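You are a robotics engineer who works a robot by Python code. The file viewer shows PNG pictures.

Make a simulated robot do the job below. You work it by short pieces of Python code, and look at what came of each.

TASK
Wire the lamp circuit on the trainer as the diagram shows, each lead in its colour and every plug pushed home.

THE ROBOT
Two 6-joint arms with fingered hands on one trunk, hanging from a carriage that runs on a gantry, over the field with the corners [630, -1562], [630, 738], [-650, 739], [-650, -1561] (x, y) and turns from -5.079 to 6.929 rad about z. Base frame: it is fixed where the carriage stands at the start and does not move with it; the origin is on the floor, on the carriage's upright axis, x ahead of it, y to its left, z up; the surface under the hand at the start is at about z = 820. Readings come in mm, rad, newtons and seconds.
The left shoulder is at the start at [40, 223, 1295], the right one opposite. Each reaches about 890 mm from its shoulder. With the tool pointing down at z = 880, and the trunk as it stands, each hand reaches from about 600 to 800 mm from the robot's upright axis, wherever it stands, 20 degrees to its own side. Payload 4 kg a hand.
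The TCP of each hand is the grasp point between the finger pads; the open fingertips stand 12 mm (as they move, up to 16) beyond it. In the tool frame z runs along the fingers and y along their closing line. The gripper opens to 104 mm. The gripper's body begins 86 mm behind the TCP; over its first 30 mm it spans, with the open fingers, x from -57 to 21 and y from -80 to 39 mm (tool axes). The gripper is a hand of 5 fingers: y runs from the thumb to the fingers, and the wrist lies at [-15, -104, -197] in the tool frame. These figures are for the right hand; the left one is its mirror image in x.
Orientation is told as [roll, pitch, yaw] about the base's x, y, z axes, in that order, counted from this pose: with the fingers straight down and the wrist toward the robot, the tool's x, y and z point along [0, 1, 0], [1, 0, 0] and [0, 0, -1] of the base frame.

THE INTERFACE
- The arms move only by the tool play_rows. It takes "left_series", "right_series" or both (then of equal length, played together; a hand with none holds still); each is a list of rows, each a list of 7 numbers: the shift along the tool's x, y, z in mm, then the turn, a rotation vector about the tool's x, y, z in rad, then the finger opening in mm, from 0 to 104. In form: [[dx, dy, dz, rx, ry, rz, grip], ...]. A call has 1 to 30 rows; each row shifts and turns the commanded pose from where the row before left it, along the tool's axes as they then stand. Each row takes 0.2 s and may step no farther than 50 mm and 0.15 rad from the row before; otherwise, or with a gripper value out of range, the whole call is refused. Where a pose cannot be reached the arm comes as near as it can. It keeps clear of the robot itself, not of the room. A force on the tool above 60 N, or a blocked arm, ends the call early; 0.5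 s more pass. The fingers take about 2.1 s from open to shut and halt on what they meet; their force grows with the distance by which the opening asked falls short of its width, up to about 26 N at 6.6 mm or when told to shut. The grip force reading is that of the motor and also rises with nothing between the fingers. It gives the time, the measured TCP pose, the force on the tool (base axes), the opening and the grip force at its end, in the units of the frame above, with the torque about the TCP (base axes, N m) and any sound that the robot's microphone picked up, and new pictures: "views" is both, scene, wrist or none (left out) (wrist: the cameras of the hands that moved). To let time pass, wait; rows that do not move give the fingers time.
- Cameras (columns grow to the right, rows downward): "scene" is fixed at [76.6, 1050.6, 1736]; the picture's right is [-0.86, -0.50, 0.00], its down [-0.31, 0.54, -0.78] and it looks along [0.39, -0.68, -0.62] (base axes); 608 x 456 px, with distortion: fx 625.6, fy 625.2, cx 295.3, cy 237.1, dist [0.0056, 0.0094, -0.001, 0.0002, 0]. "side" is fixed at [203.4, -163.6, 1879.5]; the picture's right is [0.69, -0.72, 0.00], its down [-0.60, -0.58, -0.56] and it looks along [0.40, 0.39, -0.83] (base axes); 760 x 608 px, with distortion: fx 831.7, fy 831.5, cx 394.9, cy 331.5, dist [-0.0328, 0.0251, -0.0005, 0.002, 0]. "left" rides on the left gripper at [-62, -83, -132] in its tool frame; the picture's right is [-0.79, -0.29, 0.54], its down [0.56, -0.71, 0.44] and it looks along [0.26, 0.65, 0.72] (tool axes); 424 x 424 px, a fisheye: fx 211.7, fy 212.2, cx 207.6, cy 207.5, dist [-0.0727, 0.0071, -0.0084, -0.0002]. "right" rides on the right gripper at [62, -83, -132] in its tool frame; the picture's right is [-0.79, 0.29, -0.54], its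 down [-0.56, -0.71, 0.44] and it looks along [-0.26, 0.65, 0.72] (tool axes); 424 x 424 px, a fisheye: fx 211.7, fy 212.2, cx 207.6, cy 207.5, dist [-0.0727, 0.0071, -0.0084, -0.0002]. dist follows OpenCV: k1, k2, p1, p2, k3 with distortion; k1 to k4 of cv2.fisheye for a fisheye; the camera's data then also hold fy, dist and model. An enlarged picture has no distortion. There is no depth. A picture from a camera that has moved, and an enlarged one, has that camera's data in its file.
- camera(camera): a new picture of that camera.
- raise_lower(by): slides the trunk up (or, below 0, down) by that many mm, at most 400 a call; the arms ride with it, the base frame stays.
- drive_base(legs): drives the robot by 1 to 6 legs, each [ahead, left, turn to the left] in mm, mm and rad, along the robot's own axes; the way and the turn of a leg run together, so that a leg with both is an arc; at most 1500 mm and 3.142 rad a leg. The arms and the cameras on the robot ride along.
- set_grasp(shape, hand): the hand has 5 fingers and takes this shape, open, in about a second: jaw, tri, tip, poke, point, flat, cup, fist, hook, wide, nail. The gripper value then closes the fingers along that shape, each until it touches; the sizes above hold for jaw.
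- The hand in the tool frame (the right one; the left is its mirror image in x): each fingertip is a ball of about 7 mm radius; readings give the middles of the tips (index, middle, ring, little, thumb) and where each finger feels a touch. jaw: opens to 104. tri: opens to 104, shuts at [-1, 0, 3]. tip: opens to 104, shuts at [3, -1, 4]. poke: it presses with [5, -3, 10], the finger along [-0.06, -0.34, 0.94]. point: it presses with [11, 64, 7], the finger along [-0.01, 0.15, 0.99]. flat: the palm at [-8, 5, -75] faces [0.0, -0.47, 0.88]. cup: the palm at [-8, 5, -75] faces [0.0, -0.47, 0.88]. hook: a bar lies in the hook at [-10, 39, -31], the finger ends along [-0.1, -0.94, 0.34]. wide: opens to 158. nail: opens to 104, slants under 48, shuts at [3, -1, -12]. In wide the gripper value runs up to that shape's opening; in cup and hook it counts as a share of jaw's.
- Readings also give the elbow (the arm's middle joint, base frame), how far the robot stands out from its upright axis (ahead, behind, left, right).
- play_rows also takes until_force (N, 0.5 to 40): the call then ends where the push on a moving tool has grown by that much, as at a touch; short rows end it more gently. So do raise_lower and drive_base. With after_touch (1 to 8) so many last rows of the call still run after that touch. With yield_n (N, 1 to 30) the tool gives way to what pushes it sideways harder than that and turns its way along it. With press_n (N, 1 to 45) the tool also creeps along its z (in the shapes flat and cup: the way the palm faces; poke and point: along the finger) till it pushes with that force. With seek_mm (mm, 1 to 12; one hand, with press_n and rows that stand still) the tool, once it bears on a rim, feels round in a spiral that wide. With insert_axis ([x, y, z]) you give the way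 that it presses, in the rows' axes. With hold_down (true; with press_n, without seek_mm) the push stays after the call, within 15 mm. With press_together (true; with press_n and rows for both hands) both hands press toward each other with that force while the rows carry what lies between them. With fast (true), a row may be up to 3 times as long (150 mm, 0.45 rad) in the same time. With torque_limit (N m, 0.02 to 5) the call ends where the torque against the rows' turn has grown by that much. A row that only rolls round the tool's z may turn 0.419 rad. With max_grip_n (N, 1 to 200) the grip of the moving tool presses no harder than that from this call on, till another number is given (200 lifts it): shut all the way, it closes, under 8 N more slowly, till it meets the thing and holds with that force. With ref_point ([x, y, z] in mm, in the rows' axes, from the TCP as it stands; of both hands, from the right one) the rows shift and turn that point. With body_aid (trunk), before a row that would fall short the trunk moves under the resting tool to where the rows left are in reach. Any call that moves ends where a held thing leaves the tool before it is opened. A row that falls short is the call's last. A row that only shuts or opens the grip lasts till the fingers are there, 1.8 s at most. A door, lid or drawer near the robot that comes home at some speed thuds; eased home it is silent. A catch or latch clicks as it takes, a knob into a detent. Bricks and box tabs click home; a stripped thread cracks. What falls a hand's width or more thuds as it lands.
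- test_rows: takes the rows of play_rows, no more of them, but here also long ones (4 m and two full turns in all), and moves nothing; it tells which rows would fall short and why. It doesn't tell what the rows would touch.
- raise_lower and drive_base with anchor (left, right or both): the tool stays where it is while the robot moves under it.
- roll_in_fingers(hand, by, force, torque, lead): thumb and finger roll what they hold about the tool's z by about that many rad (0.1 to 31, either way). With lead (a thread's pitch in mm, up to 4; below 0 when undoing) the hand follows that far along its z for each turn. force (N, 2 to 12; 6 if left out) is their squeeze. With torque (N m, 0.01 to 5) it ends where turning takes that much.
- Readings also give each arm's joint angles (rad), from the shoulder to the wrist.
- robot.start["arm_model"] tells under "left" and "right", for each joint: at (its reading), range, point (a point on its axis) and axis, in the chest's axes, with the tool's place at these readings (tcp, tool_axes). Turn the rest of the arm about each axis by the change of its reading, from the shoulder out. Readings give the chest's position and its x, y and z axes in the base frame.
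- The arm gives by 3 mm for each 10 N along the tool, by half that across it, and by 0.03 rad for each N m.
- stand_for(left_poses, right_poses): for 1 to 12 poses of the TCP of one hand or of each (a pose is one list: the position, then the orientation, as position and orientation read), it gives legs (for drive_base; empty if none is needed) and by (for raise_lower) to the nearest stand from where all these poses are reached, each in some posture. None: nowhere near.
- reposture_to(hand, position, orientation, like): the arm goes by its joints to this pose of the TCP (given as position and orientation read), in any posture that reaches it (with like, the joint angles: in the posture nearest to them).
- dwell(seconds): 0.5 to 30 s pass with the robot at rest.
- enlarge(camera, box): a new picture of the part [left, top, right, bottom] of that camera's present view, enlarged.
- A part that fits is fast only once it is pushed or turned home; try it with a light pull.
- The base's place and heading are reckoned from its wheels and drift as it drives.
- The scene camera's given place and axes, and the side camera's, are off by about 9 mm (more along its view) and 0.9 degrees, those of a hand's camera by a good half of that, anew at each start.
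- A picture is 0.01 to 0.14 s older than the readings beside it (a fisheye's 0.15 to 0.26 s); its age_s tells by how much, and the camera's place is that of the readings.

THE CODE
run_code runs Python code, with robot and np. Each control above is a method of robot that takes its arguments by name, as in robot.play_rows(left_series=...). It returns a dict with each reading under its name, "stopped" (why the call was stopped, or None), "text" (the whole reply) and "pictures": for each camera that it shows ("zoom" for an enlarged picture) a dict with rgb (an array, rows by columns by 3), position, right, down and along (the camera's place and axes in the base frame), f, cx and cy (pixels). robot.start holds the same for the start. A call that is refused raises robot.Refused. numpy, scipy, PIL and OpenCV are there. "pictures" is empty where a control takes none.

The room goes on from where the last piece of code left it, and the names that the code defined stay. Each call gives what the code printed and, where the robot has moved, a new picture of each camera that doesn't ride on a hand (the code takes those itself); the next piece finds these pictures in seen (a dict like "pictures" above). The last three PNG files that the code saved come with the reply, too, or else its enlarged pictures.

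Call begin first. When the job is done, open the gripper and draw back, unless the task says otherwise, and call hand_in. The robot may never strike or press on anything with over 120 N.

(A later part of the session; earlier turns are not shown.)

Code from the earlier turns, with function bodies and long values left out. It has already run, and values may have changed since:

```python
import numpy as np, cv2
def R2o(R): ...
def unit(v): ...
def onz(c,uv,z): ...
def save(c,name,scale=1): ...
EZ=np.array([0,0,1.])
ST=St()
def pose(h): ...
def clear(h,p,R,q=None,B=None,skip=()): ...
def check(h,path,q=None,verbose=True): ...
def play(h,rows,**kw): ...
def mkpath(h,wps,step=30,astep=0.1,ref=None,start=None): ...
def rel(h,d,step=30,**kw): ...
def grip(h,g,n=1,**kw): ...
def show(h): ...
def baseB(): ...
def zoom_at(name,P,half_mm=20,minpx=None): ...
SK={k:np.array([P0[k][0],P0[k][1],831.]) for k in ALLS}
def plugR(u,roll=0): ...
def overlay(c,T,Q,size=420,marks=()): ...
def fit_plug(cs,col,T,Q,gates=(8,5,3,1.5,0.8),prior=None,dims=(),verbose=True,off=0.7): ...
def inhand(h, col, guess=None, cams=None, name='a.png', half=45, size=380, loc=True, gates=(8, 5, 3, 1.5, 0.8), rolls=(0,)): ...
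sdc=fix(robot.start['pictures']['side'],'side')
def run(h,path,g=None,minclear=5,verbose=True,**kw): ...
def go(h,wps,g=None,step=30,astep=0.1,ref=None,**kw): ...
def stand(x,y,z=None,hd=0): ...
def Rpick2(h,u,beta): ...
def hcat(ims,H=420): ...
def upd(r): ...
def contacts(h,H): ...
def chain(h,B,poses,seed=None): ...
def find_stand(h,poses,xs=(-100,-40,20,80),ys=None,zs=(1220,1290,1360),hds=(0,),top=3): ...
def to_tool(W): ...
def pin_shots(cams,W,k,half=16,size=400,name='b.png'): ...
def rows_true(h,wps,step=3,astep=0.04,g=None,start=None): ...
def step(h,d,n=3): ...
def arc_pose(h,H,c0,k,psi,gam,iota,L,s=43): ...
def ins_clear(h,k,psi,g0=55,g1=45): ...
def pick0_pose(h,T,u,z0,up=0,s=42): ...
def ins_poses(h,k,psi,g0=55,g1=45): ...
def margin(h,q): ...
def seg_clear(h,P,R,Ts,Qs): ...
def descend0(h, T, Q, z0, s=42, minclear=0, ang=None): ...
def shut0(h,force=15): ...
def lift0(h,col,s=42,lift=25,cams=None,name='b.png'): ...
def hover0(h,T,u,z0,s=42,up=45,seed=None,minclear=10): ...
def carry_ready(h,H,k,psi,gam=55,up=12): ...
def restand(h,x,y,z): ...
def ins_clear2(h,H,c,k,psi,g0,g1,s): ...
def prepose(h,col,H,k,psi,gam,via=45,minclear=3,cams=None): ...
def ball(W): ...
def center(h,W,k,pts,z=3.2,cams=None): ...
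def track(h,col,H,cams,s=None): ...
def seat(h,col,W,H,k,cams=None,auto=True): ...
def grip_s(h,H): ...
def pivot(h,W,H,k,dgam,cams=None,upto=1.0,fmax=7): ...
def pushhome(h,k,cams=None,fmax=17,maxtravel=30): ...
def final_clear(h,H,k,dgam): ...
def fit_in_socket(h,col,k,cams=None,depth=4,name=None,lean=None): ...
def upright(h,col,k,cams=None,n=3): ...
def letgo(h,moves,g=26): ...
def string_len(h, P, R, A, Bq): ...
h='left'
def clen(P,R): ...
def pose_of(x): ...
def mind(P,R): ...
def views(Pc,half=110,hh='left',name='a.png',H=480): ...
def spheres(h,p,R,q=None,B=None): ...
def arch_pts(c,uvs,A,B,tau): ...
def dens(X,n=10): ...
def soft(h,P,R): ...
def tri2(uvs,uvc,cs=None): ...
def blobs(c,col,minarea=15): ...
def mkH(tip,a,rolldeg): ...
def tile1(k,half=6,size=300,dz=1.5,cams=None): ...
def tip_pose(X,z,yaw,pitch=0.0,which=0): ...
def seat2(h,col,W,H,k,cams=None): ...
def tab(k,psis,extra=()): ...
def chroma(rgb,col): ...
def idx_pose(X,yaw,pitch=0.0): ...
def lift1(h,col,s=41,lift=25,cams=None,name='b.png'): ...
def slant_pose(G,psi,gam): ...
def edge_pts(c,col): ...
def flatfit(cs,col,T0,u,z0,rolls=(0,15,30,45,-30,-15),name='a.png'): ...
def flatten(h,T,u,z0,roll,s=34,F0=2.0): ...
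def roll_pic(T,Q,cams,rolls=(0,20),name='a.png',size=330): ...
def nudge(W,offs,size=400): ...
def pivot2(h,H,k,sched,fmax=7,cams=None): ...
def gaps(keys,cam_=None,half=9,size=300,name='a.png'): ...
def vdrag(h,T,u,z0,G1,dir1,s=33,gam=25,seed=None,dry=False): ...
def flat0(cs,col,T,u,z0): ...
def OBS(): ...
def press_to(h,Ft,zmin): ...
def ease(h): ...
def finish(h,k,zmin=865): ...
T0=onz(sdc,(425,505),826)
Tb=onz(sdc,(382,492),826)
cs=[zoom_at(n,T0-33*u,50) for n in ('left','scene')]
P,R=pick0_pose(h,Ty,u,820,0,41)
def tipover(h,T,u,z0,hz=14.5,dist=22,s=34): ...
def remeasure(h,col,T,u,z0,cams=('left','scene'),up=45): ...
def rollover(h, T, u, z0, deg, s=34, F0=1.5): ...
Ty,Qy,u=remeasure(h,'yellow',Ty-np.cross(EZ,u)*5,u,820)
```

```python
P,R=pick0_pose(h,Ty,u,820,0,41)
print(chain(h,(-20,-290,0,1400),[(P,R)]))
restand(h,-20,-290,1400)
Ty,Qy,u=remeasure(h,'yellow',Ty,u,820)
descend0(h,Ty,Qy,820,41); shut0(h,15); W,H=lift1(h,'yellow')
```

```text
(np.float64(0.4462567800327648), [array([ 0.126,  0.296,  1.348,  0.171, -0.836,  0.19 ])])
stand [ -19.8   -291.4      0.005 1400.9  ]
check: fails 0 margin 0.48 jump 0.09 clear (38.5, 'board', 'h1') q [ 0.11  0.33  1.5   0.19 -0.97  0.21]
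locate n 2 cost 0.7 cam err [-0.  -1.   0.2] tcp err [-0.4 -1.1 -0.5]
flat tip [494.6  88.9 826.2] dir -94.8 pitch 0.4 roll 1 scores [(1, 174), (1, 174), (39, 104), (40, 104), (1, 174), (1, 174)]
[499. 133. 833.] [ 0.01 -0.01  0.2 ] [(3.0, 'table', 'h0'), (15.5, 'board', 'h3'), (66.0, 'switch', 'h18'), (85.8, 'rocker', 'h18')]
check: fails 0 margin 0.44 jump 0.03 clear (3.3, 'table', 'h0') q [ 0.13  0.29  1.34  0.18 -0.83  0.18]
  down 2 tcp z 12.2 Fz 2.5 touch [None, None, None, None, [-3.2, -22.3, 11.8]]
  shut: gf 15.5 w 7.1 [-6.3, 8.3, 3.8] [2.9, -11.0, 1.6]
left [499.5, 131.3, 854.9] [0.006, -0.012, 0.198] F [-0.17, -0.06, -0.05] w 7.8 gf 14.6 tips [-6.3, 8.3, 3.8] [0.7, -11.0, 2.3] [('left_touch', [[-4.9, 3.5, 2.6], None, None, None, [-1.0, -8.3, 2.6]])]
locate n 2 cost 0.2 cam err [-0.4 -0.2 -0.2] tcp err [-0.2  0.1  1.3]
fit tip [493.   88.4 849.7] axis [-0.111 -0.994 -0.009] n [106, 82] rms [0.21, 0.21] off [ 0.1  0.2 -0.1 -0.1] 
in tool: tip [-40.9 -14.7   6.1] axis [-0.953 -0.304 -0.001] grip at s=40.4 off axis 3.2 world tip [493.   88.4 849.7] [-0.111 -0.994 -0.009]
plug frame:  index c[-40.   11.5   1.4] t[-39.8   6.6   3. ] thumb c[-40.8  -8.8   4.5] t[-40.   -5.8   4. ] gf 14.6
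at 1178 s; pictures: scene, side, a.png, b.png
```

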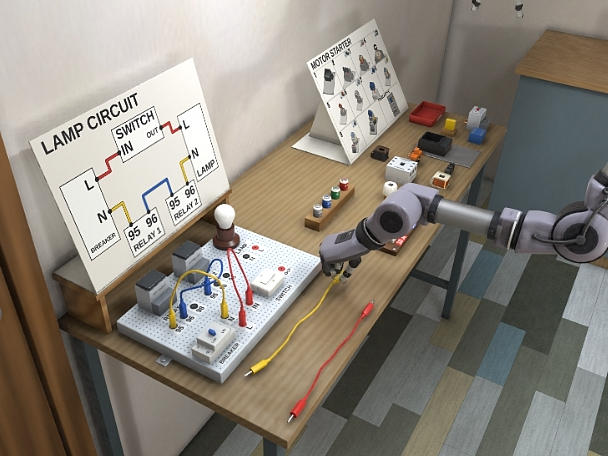

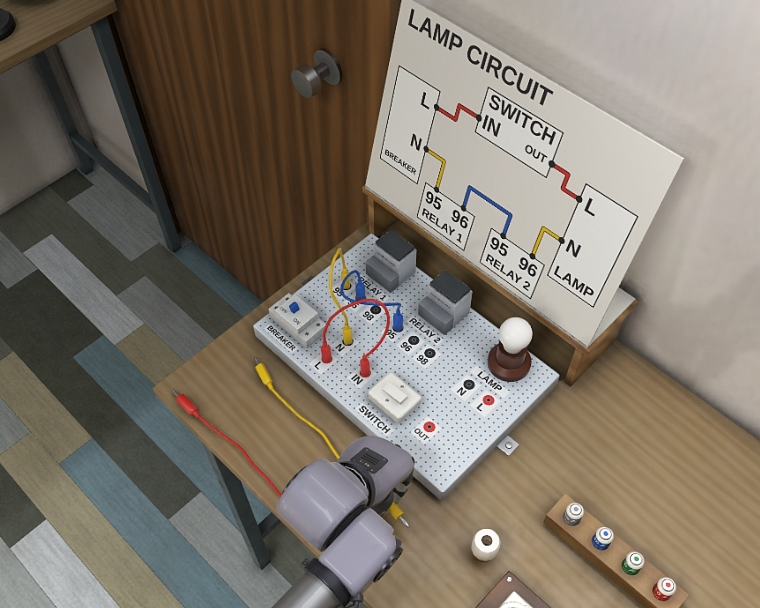

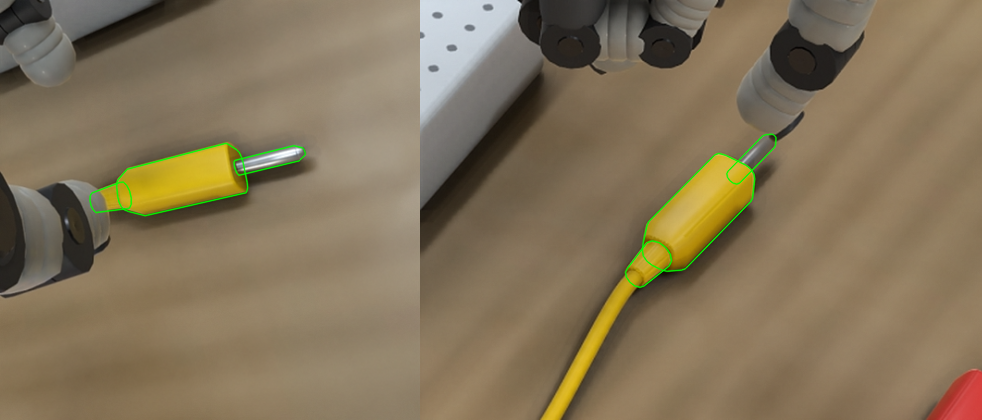

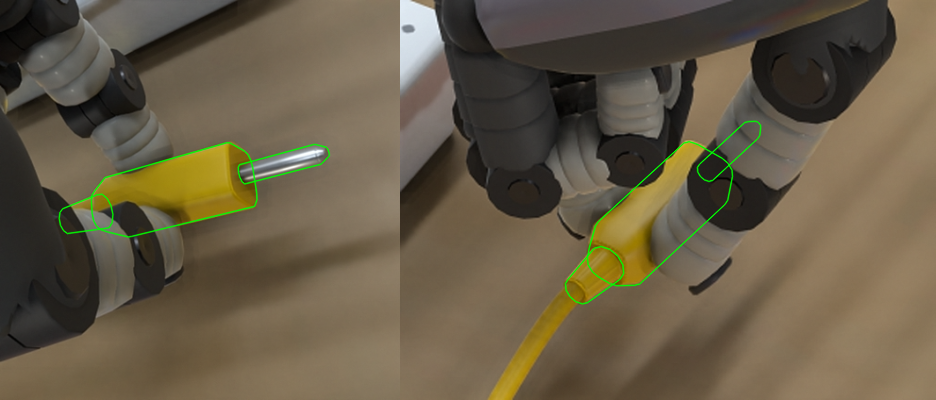

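```python
P,R=pose(h)
wps=[(np.array(x,float),R) for x in ((498,150,920),(498,190,985),(499,255,1032),(500,315,1050),(498,318,1125))]
go(h,wps,step=9); upd(robot.raise_lower(by=48)); 
go(h,[(np.array([505,200,1171.]),R),(np.array([570,48,1170.]),R)],step=9)
upd(robot.drive_base(legs=[[105.,-10.,0]],until_force=5)); upd(robot.dwell(seconds=1.5)); show(h); print(baseB())
c1=zoom_at('side',np.array([683,112,915.]),50); c2=zoom_at('scene',np.array([683,112,915.]),50)
T,Q=fit_plug([c1,c2],'yellow',np.array([683,112,888.]),plugR([0,0,-1]),off=0.25,gates=(12,8,4,2,1)); save(hcat([overlay(c,T,Q,400) for c in (c1,c2)],400),'b.png')
```

```text
check: fails 0 margin 0.47 jump 0.03 clear (32.6, 'table', 'h0') q [ 0.25  1.05  1.61  0.91 -1.2   0.24]
check: fails 0 margin 0.29 jump 0.04 clear (199.4, 'card', 'h5') q [ 0.54  0.14  1.79  0.02 -1.68  0.17]
left [677.3, 38.3, 1170.6] [0.008, -0.013, 0.197] F [0.2, -0.03, -0.12] w 6.9 gf 15.0 tips [-6.4, 7.8, 4.0] [1.1, -13.1, 2.5] [('left_touch', [[-4.5, 2.5, 4.7], None, None, None, [-1.0, -8.5, 3.7]])]
(86.0, -300.4, np.float64(0.0036999831158053536), 1447.7)
fit tip [678.6 114.4 889.2] axis [-0.026 -0.02  -0.999] n [118, 126] rms [0.49, 0.23] off [-0.1  0.1 -0.1 -0.1]
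at 1201 s; pictures: scene, side, b.png
```

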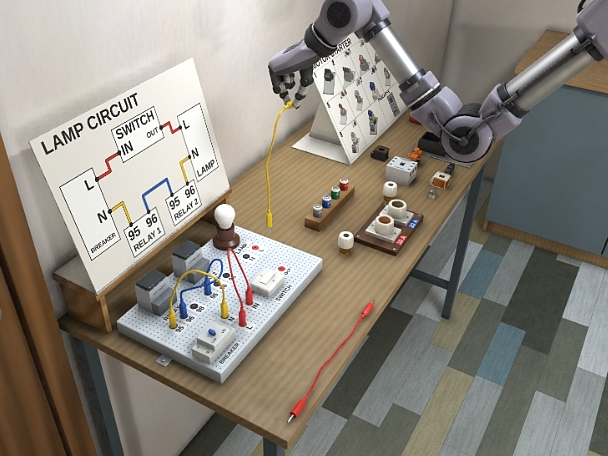

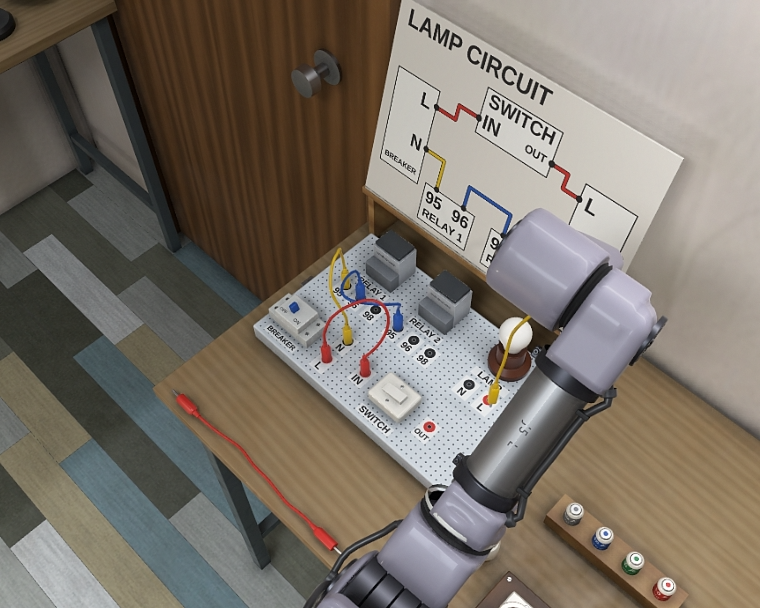

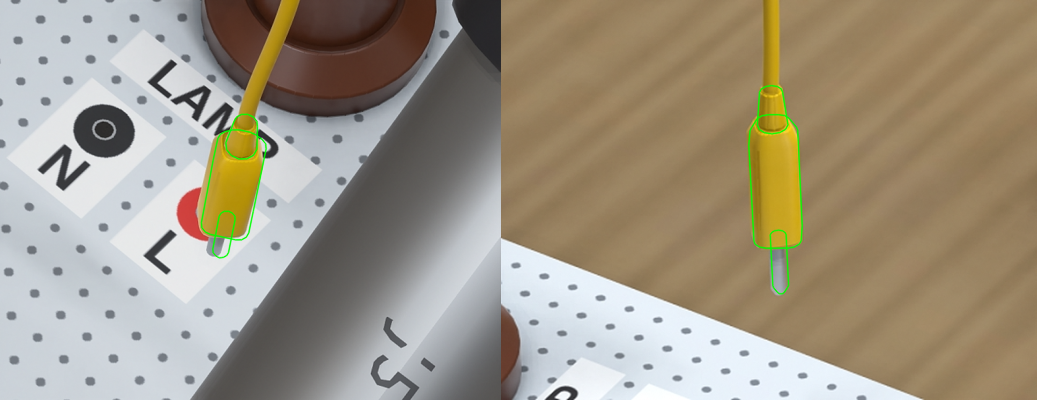

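```python
P,R=pose(h); P0=P+np.array([680,106,849.5])-T
wps=[(P0+[0,0,8],R),(P0,R),(P0+[0,22,-3],R),(P0+[0,48,-18],R),(P0+[0,72,-50],R),(P0+[0,95,-66],R),(P0+[-2,140,-90],R)]
go(h,wps,step=6); P,R=pose(h)
ps=[(P,R),carry_ready(h,H,'R2_98',-5,54,0)]+ins_poses(h,'R2_98',-5)[2:]+ins_poses(h,'R2_96',-5)[2:]
r2=find_stand(h,ps,xs=(60,90,120,150),ys=[-440,-400,-360,-320],zs=(1220,1260,1300)); b=r2[1]
restand(h,b[0],b[1],b[3]); upd(robot.dwell(seconds=0.5)); show(h)
W,H=inhand(h,'yellow',H,name='b.png',cams=(h,'scene'),size=300,gates=(3,2,1.2,0.8),half=38); contacts(h,H)
views([690,200,930],150,hh=None)
for psi in (-15,-8,0): print(psi,clear(h,*carry_ready(h,H,'R2_98',psi,56,0))[:3],ins_clear(h,'R2_98',psi)[2],ins_clear(h,'R2_96',psi)[2])
```

```text
check: fails 0 margin 0.26 jump 0.02 clear (90.6, 'card', 'h5') q [ 0.39  0.44  1.45  0.33 -1.2   0.14]
now -1.00 [(0.52, (150, -400, 0, 1220)), (0.52, (150, -360, 0, 1260)), (0.5, (150, -320, 0, 1300))]
stand [ 149.5   -398.9      0.004 1219.5  ]
left [676.6, 169.2, 1041.1] [0.005, -0.012, 0.197] F [0.16, -0.17, 0.39] w 6.8 gf 15.0 tips [-5.3, 7.7, 4.1] [0.0, -11.7, 2.3] [('left_touch', [[-5.3, 3.6, 4.1], None, None, None, [-1.8, -6.8, 2.7]])]
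locate n 5 cost 1.5 cam err [ 0.3 -0.8  0.5] tcp err [0.1 0.6 1.8]
fit tip [ 672.3  127.7 1034.7] axis [-0.06  -0.997 -0.048] n [89, 78] rms [0.31, 0.28] off [-0.  -0.1  0.1  0.1] 
in tool: tip [-40.4 -12.7   7.8] axis [-0.966 -0.256  0.038] grip at s=39.4 off axis 3.1 world tip [ 672.3  127.7 1034.7] [-0.06  -0.997 -0.048]
plug frame:  index c[-39.3  10.9  -0.3] t[-38.2   7.1   0.6] thumb c[-39.5  -8.2   6. ] t[-39.   -3.3   4.4] gf 15.0
-15 [(10.5, 'relay2s', 'h1'), (25.5, 'relay2', 'h2'), (26.8, 'board', 'h0')] 24 relay2s/h1 14 relay2s/h2
-8 [(10.7, 'relay2s', 'h1'), (23.9, 'relay2', 'h3'), (26.8, 'board', 'h0')] 20 lamp/h6 12 relay2s/h2
0 [(11.8, 'relay2s', 'h1'), (20.6, 'relay2', 'h3'), (24.3, 'lamp', 'h6')] 15 lamp/h6 9 relay2s/h2
at 1218 s; pictures: scene, side, b.png, a.png
```

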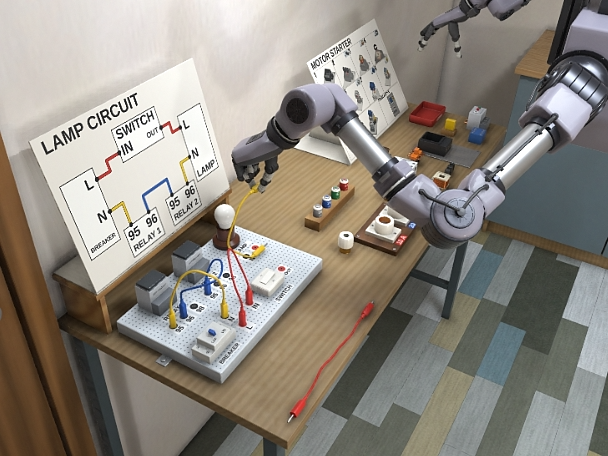

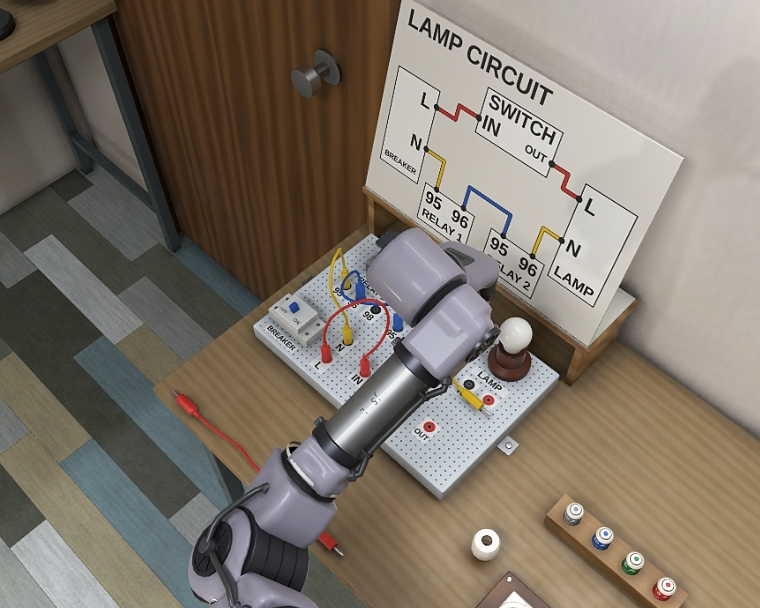

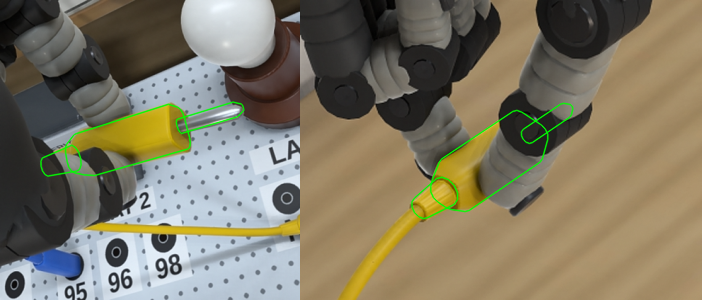

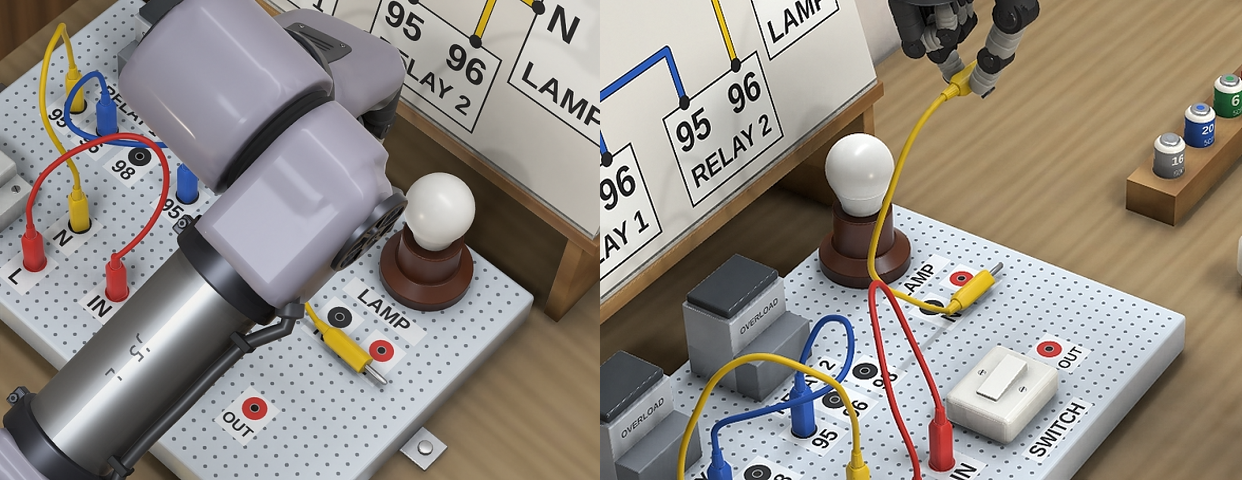

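```python
k='R2_98'; ST.cur=SK[k]; psi=-8
PA,RA=carry_ready(h,H,k,psi,25,9); PB,RB=carry_ready(h,H,k,psi,50,9); P1,R1=carry_ready(h,H,k,psi,56,14)
wps=[(np.array([682,212,985.]),RA),(np.array([694,250,935.]),RB),(P1,R1)]
path=mkpath(h,wps,8,0.06); print(min(soft(h,*x) for x in path))
run(h,path,minclear=6); upd(robot.dwell(seconds=0.5)); show(h)
W,H=inhand(h,'yellow',H,name='b.png',cams=(h,'scene','side'),size=380,gates=(2.5,1.5,0.8),half=40); contacts(h,H); print(ball(W)-SK[k])
views([680,220,890],120)
```

```text
(30.6, 'r1', 'h20')
check: fails 0 margin 0.55 jump 0.08 clear (20.1, 'relay2s', 'h1') q [ 0.18  0.67  1.41 -0.3  -0.67  0.1 ]
left [709.1, 265.8, 902.0] [0.919, -0.259, -0.059] F [-0.25, -0.26, -0.05] w 6.0 gf 15.1 tips [-6.3, 6.3, 4.4] [0.8, -13.3, 3.1] [('left_touch', [[-4.8, 3.9, 4.5], None, None, None, [-0.6, -7.7, 3.2]])]
locate n 4 cost 1.9 cam err [-0.6 -0.8  0.8] tcp err [ 0.  -0.1  0.5]
fit tip [703.8 247.1 863.5] axis [-0.096 -0.552 -0.828] n [95, 47, 22] rms [0.32, 0.42, 0.18] off [-0.   0.1 -0.   0.   0.1  0. ] 
in tool: tip [-40.7 -14.1   7.2] axis [-0.962 -0.273  0.034] grip at s=39.4 off axis 2.2 world tip [703.8 247.1 863.5] [-0.096 -0.552 -0.828]
plug frame:  index c[-38.7  10.3  -0.9] t[-39.5   7.6  -0.4] thumb c[-40.2  -9.6   5.2] t[-40.4  -4.    3.7] gf 15.1
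[-0.472  1.345 15.146]
at 1223 s; pictures: scene, side, b.png, a.png
```

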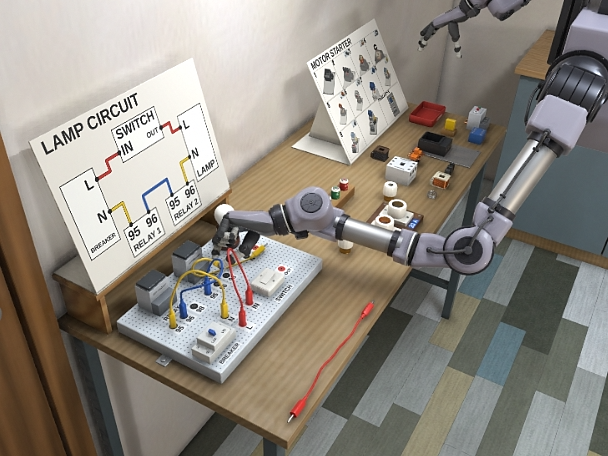

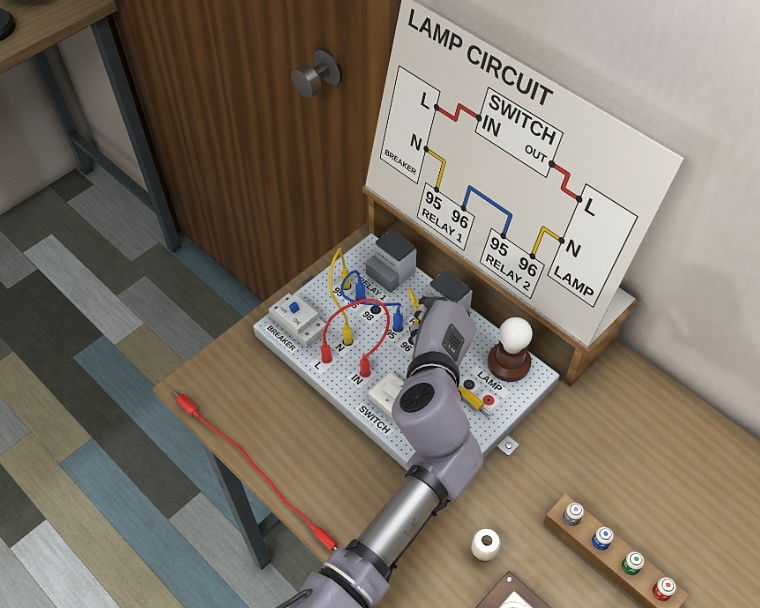

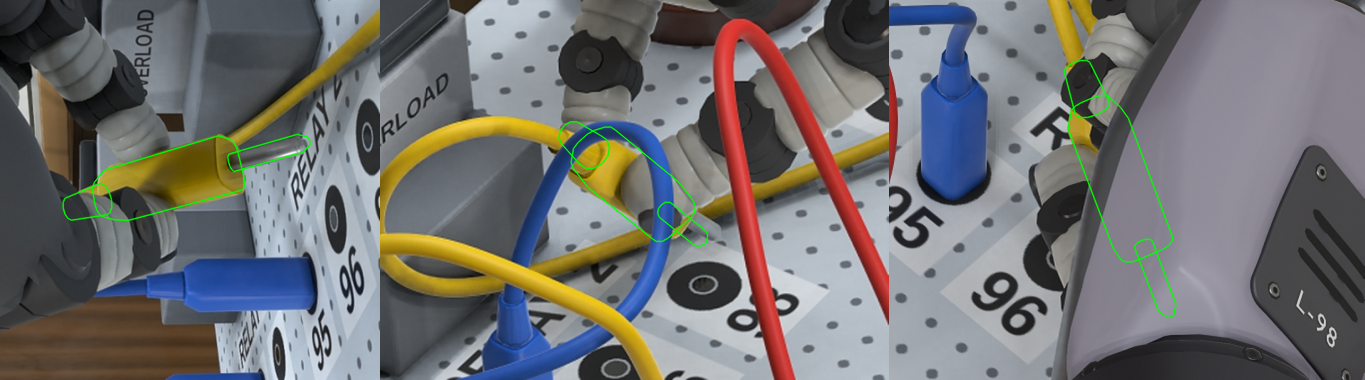

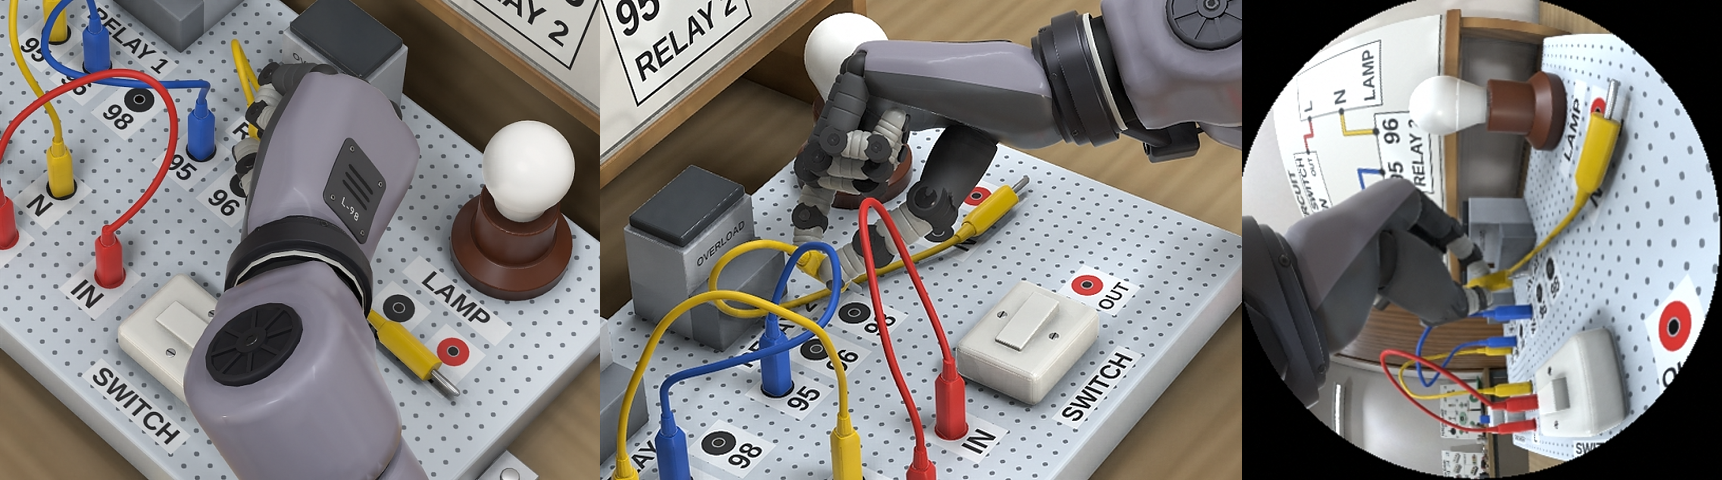

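```python
import inspect
names=[k for k,v in globals().items() if callable(v) and not k.startswith('_') and getattr(v,'__module__',None) in (None,'__main__', __name__)]
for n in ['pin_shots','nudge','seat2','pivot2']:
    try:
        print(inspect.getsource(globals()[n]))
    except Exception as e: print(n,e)
import dis
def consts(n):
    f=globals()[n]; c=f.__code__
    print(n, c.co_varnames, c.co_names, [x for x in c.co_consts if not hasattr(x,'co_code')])
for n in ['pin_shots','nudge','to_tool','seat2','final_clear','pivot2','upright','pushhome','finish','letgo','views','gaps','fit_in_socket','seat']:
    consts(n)
views(SK['R2_98']+np.array([0,0,30]),110)
```

```text
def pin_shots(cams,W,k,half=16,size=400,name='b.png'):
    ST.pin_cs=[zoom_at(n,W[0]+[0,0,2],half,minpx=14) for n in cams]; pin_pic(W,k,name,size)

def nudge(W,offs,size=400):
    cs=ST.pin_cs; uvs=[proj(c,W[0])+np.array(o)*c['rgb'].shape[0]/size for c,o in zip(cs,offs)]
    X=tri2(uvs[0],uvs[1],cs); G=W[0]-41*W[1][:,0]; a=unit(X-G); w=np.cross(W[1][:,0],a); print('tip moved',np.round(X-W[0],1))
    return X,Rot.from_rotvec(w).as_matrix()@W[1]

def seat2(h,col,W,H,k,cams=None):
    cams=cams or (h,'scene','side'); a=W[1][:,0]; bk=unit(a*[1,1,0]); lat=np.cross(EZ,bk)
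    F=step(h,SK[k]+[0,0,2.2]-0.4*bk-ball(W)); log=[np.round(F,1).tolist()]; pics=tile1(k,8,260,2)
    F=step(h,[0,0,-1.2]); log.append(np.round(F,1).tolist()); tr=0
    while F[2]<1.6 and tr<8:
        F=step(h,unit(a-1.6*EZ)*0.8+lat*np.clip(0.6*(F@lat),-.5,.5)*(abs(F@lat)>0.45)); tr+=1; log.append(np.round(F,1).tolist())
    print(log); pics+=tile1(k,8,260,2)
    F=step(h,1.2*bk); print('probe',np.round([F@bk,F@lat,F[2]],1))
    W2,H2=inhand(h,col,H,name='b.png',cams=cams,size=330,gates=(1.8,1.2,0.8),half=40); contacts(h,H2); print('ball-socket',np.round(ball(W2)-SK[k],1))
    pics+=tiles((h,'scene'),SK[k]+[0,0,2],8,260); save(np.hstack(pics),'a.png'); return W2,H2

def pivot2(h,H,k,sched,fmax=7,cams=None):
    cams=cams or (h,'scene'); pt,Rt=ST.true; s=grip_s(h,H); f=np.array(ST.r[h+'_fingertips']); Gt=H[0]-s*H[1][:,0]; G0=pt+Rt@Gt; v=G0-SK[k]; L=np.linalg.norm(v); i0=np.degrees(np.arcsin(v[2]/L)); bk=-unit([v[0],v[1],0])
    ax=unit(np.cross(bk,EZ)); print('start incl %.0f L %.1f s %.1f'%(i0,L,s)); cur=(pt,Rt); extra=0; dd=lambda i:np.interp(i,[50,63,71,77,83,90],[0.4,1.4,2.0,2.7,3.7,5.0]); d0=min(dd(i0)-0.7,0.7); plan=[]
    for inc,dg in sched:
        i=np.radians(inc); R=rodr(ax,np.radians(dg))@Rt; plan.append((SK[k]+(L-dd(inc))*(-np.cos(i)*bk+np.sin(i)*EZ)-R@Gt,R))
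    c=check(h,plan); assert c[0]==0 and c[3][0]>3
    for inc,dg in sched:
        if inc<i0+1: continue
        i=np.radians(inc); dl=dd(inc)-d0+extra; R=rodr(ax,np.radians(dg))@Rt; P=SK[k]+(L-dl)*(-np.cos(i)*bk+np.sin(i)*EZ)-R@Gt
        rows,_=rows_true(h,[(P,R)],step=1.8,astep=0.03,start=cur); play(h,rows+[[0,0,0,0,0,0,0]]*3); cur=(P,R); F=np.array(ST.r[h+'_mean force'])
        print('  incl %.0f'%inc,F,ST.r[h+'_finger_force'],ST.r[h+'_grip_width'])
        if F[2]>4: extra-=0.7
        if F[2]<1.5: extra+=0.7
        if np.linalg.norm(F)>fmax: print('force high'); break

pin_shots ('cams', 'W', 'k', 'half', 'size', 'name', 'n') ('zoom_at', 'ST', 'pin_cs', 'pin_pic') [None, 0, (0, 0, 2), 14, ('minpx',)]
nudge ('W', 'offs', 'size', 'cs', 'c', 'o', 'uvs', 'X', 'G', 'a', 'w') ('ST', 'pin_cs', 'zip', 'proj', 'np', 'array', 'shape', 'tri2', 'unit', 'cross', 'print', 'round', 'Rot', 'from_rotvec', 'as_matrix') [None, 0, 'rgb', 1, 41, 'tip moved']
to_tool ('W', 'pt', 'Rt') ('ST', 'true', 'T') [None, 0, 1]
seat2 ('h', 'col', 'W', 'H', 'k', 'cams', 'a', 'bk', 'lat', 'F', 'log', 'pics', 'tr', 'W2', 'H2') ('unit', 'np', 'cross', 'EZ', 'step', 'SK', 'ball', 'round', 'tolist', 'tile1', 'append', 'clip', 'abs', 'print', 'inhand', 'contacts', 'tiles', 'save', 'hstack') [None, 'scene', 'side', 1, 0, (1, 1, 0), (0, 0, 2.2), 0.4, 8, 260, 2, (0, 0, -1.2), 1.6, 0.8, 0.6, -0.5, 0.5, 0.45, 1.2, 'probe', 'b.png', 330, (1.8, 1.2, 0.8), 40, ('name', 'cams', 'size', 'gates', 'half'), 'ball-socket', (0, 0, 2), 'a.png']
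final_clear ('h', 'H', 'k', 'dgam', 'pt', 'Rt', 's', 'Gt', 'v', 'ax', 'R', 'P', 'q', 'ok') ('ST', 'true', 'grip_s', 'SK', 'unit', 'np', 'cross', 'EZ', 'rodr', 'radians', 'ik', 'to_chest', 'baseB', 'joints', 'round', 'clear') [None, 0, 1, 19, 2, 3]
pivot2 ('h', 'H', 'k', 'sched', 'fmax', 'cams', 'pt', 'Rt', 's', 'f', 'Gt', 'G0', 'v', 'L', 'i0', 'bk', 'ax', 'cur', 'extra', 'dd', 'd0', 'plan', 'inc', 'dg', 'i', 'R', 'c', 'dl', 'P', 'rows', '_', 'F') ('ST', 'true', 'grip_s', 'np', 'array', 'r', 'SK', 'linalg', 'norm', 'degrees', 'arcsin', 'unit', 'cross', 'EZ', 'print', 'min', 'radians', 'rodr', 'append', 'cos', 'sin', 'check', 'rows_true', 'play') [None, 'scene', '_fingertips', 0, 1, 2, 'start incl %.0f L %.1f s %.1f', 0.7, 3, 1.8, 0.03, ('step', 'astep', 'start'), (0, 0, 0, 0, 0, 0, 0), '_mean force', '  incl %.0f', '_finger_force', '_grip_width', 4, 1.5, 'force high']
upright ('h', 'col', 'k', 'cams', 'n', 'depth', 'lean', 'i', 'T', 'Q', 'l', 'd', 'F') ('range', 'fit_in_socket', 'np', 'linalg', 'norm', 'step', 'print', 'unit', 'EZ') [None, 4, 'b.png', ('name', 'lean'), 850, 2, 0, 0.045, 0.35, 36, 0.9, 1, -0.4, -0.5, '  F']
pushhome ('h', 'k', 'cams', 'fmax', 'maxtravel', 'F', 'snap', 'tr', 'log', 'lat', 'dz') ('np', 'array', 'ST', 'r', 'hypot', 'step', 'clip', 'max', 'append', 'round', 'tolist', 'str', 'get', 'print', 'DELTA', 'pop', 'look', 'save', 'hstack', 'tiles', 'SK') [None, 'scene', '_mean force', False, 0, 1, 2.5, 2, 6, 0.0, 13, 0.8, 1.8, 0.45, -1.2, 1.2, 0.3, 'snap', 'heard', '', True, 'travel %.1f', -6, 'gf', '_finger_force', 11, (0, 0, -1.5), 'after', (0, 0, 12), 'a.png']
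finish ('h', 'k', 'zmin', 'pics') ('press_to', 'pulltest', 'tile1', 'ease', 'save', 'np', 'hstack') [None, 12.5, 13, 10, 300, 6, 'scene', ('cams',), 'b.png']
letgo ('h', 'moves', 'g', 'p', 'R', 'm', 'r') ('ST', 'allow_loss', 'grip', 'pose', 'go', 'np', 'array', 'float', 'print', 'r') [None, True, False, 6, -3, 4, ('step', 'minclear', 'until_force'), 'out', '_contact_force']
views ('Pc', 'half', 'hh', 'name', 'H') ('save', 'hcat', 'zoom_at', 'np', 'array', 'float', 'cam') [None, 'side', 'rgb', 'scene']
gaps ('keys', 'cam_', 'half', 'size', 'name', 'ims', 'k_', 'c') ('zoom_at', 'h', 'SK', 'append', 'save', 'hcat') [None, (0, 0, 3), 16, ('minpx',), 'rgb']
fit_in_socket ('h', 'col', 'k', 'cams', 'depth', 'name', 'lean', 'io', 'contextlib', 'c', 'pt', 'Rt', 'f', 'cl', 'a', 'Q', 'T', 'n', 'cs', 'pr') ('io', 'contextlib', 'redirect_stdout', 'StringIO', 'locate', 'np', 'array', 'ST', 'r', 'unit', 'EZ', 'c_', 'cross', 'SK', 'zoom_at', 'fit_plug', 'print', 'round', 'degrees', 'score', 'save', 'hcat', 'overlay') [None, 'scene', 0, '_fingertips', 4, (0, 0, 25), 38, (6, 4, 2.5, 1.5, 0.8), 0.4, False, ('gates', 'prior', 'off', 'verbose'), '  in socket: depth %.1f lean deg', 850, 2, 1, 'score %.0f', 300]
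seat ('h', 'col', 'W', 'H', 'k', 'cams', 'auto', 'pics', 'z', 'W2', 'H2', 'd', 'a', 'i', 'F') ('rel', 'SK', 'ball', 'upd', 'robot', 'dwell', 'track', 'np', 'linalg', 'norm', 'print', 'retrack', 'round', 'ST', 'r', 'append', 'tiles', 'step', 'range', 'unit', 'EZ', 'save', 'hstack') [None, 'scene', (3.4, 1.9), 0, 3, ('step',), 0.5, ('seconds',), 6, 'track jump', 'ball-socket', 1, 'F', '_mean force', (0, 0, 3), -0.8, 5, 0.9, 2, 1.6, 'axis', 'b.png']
at 1223 s; pictures: a.png
```

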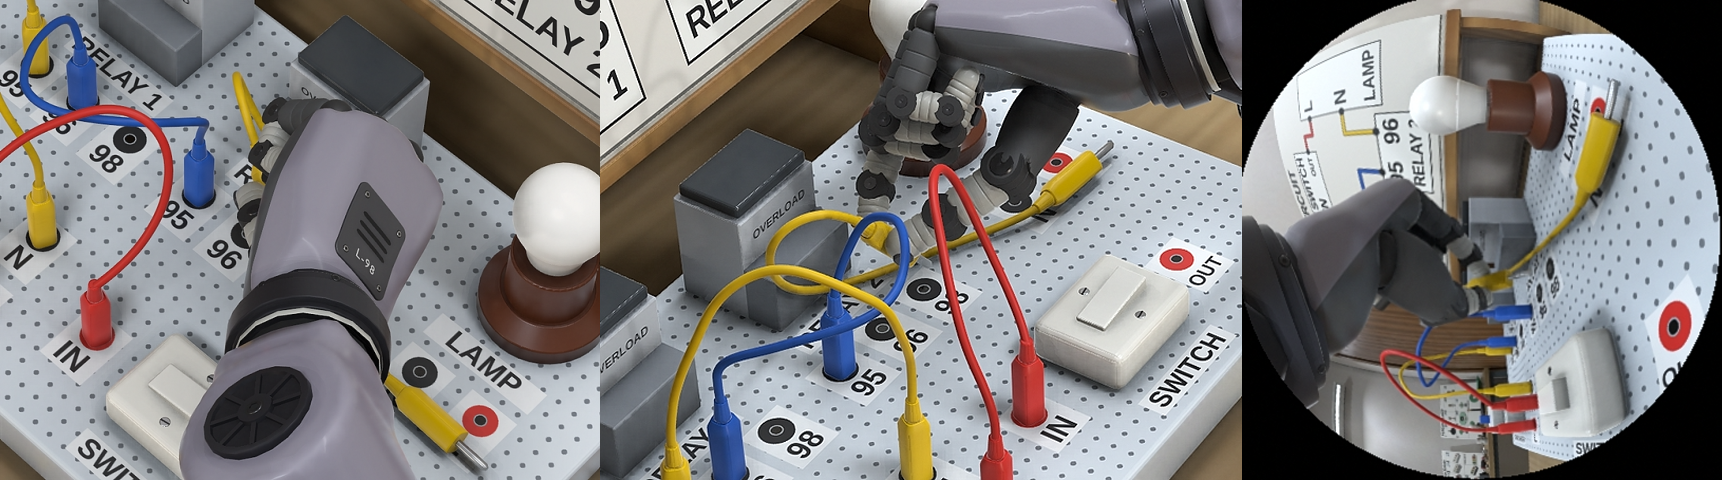

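```python
h='left'; col='yellow'; k='R2_98'
print(ball(W)-SK[k], ST.grip, pose(h)[0])
F=step(h,[0,0,-8.0],3); print(F)
W,H=inhand(h,col,H,name='a.png',cams=(h,'scene'),size=380,gates=(2.5,1.5,0.8),half=40); contacts(h,H); print(ball(W)-SK[k])
pin_shots((h,'scene'),W,k)
for dg in (-6,-3,0,3,6): print(dg,final_clear(h,H,k,dg))
```

```text
[-0.472  1.345 15.146] {'left': 0.0, 'right': 104} [709.1 265.8 902. ]
[ 0.01 -0.04 -0.11]
locate n 4 cost 0.6 cam err [-0.  -0.2 -0.1] tcp err [-1.1 -2.1 -0.2]
fit tip [700.2 244.  858.7] axis [-0.158 -0.629 -0.761] n [92, 74] rms [0.28, 0.42] off [-0. -0.  0.  0.] 
in tool: tip [-40.3 -15.9   2.6] axis [-0.947 -0.31  -0.079] grip at s=39.5 off axis 2.0 world tip [700.2 244.  858.7] [-0.158 -0.629 -0.761]
plug frame:  index c[-39.2  10.6  -0.8] t[-40.2   8.   -0.2] thumb c[-39.8  -9.6   4.7] t[-40.   -4.1   3.3] gf 15.1
[-3.957 -1.665 10.259]
-6 (True, array([ 0.15,  0.59,  1.35, -0.61, -0.6 ,  0.25]), [(0.9, 'board', 'h28'), (15.8, 'lamp', 'h6'), (20.8, 'lamp', 'h5')])
-3 (True, array([ 0.15,  0.6 ,  1.37, -0.5 , -0.62,  0.19]), [(8.7, 'board', 'h28'), (16.2, 'lamp', 'h6'), (20.9, 'lamp', 'h6')])
0 (True, array([ 0.16,  0.61,  1.4 , -0.4 , -0.65,  0.15]), [(15.0, 'board', 'h0'), (16.9, 'lamp', 'h6'), (20.8, 'lamp', 'h6')])
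3 (True, array([ 0.16,  0.63,  1.42, -0.31, -0.68,  0.12]), [(15.2, 'board', 'h0'), (17.9, 'lamp', 'h6'), (20.8, 'relay2s', 'h1')])
6 (True, array([ 0.17,  0.64,  1.43, -0.22, -0.7 ,  0.09]), [(15.4, 'board', 'h0'), (19.1, 'lamp', 'h6'), (20.4, 'relay2s', 'h1')])
at 1224 s; pictures: scene, side, a.png, b.png
```

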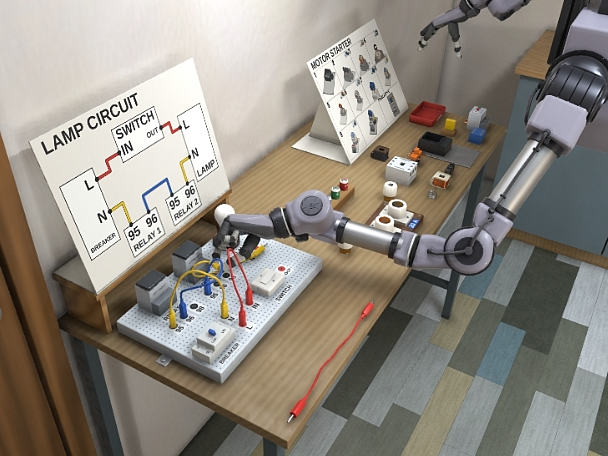

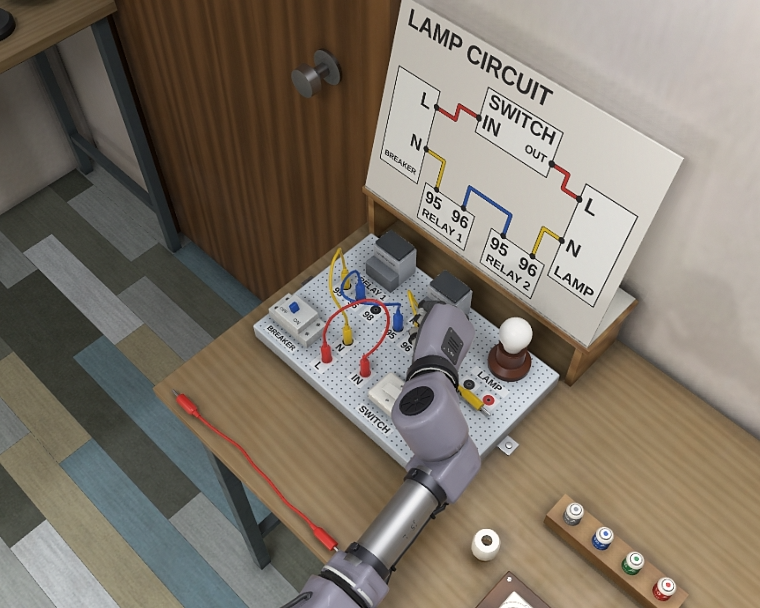

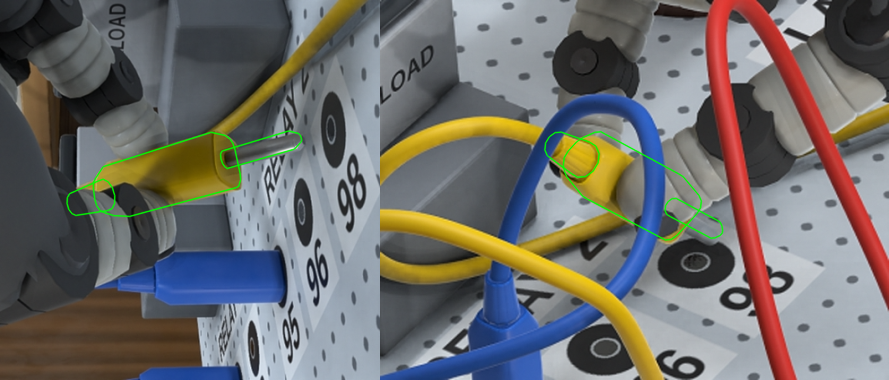

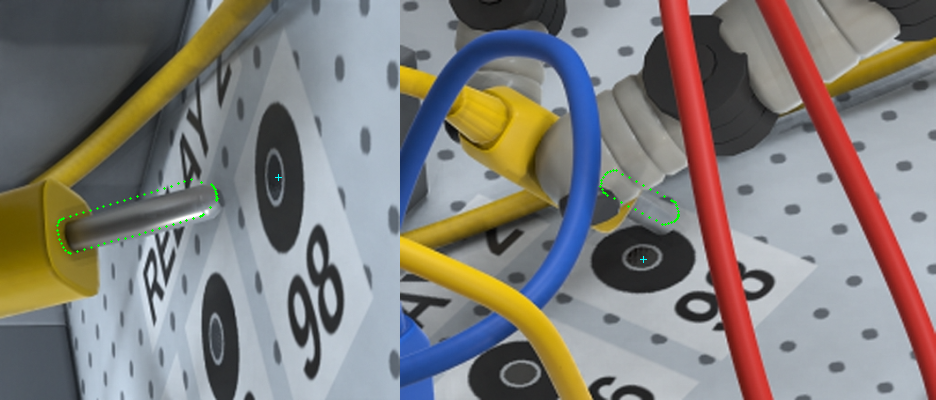

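```python
W=nudge(W,[(0,3),(-5,6)]); H=to_tool(W); print(ball(W)-SK[k])
d=SK[k]+[0,0,5]-ball(W); F=step(h,d,3); print(F)
W=(W[0]+d,W[1]); pin_shots((h,'scene'),W,k,half=12)
```

```text
tip moved [ 0.3  1.1 -0.4]
[-3.675 -0.632  9.897]
[ 0.32 -0.05 -0.29]
at 1225 s; pictures: scene, side, b.png
```

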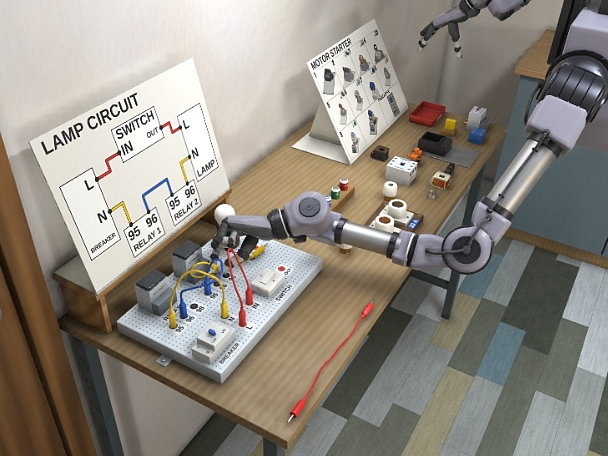

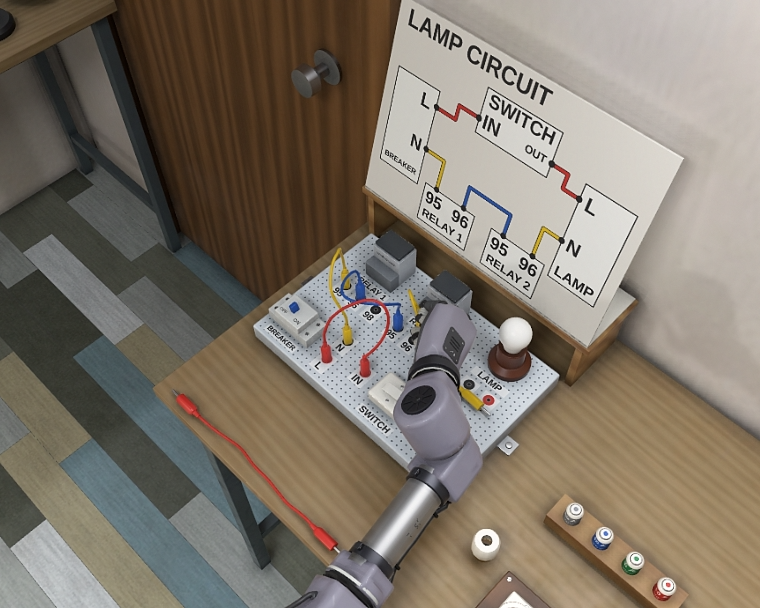

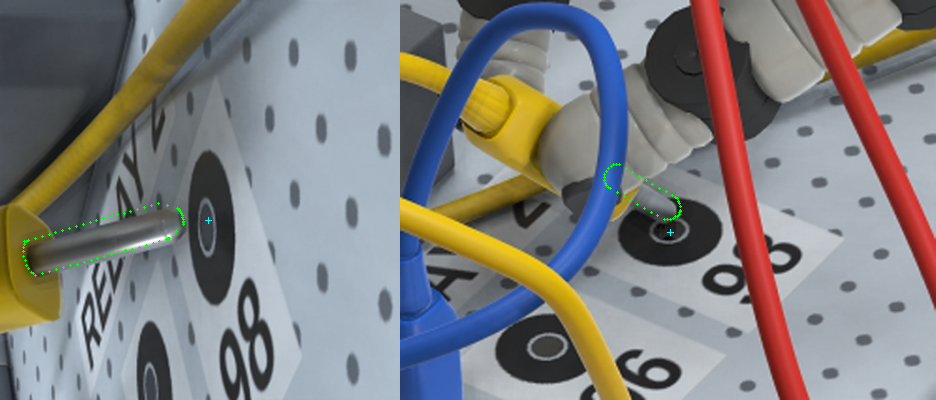

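```python
W,H=seat2(h,col,W,H,k,cams=(h,'scene'))
```

```text
[[0.1, 0.2, -0.2], [-0.4, 0.2, 0.3], [0.4, -0.3, 0.1], [0.1, 0.7, 0.3], [-0.3, 0.5, 0.7], [-0.3, 1.2, 1.4], [0.6, 1.2, 2.6]]
probe [-1.8  0.1  2.8]
locate n 3 cost 0.3 cam err [0.6 0.3 0.2] tcp err [ 0.5 -0.6  1.7]
fit tip [703.5 243.6 849.2] axis [-0.188 -0.642 -0.743] n [89, 70] rms [0.33, 0.46] off [0. 0. 0. 0.] 
in tool: tip [-39.5 -16.3   1.2] axis [-0.937 -0.333 -0.108] grip at s=39.1 off axis 1.7 world tip [703.5 243.6 849.2] [-0.188 -0.642 -0.743]
plug frame:  index c[-39.   10.1  -1.5] t[-40.    7.5  -0.2] thumb c[-39.3  -8.4   4.5] t[-39.2  -4.7   2.9] gf 15.1
ball-socket [-0.5 -2.   0.7]
at 1233 s; pictures: scene, side, b.png, a.png
```

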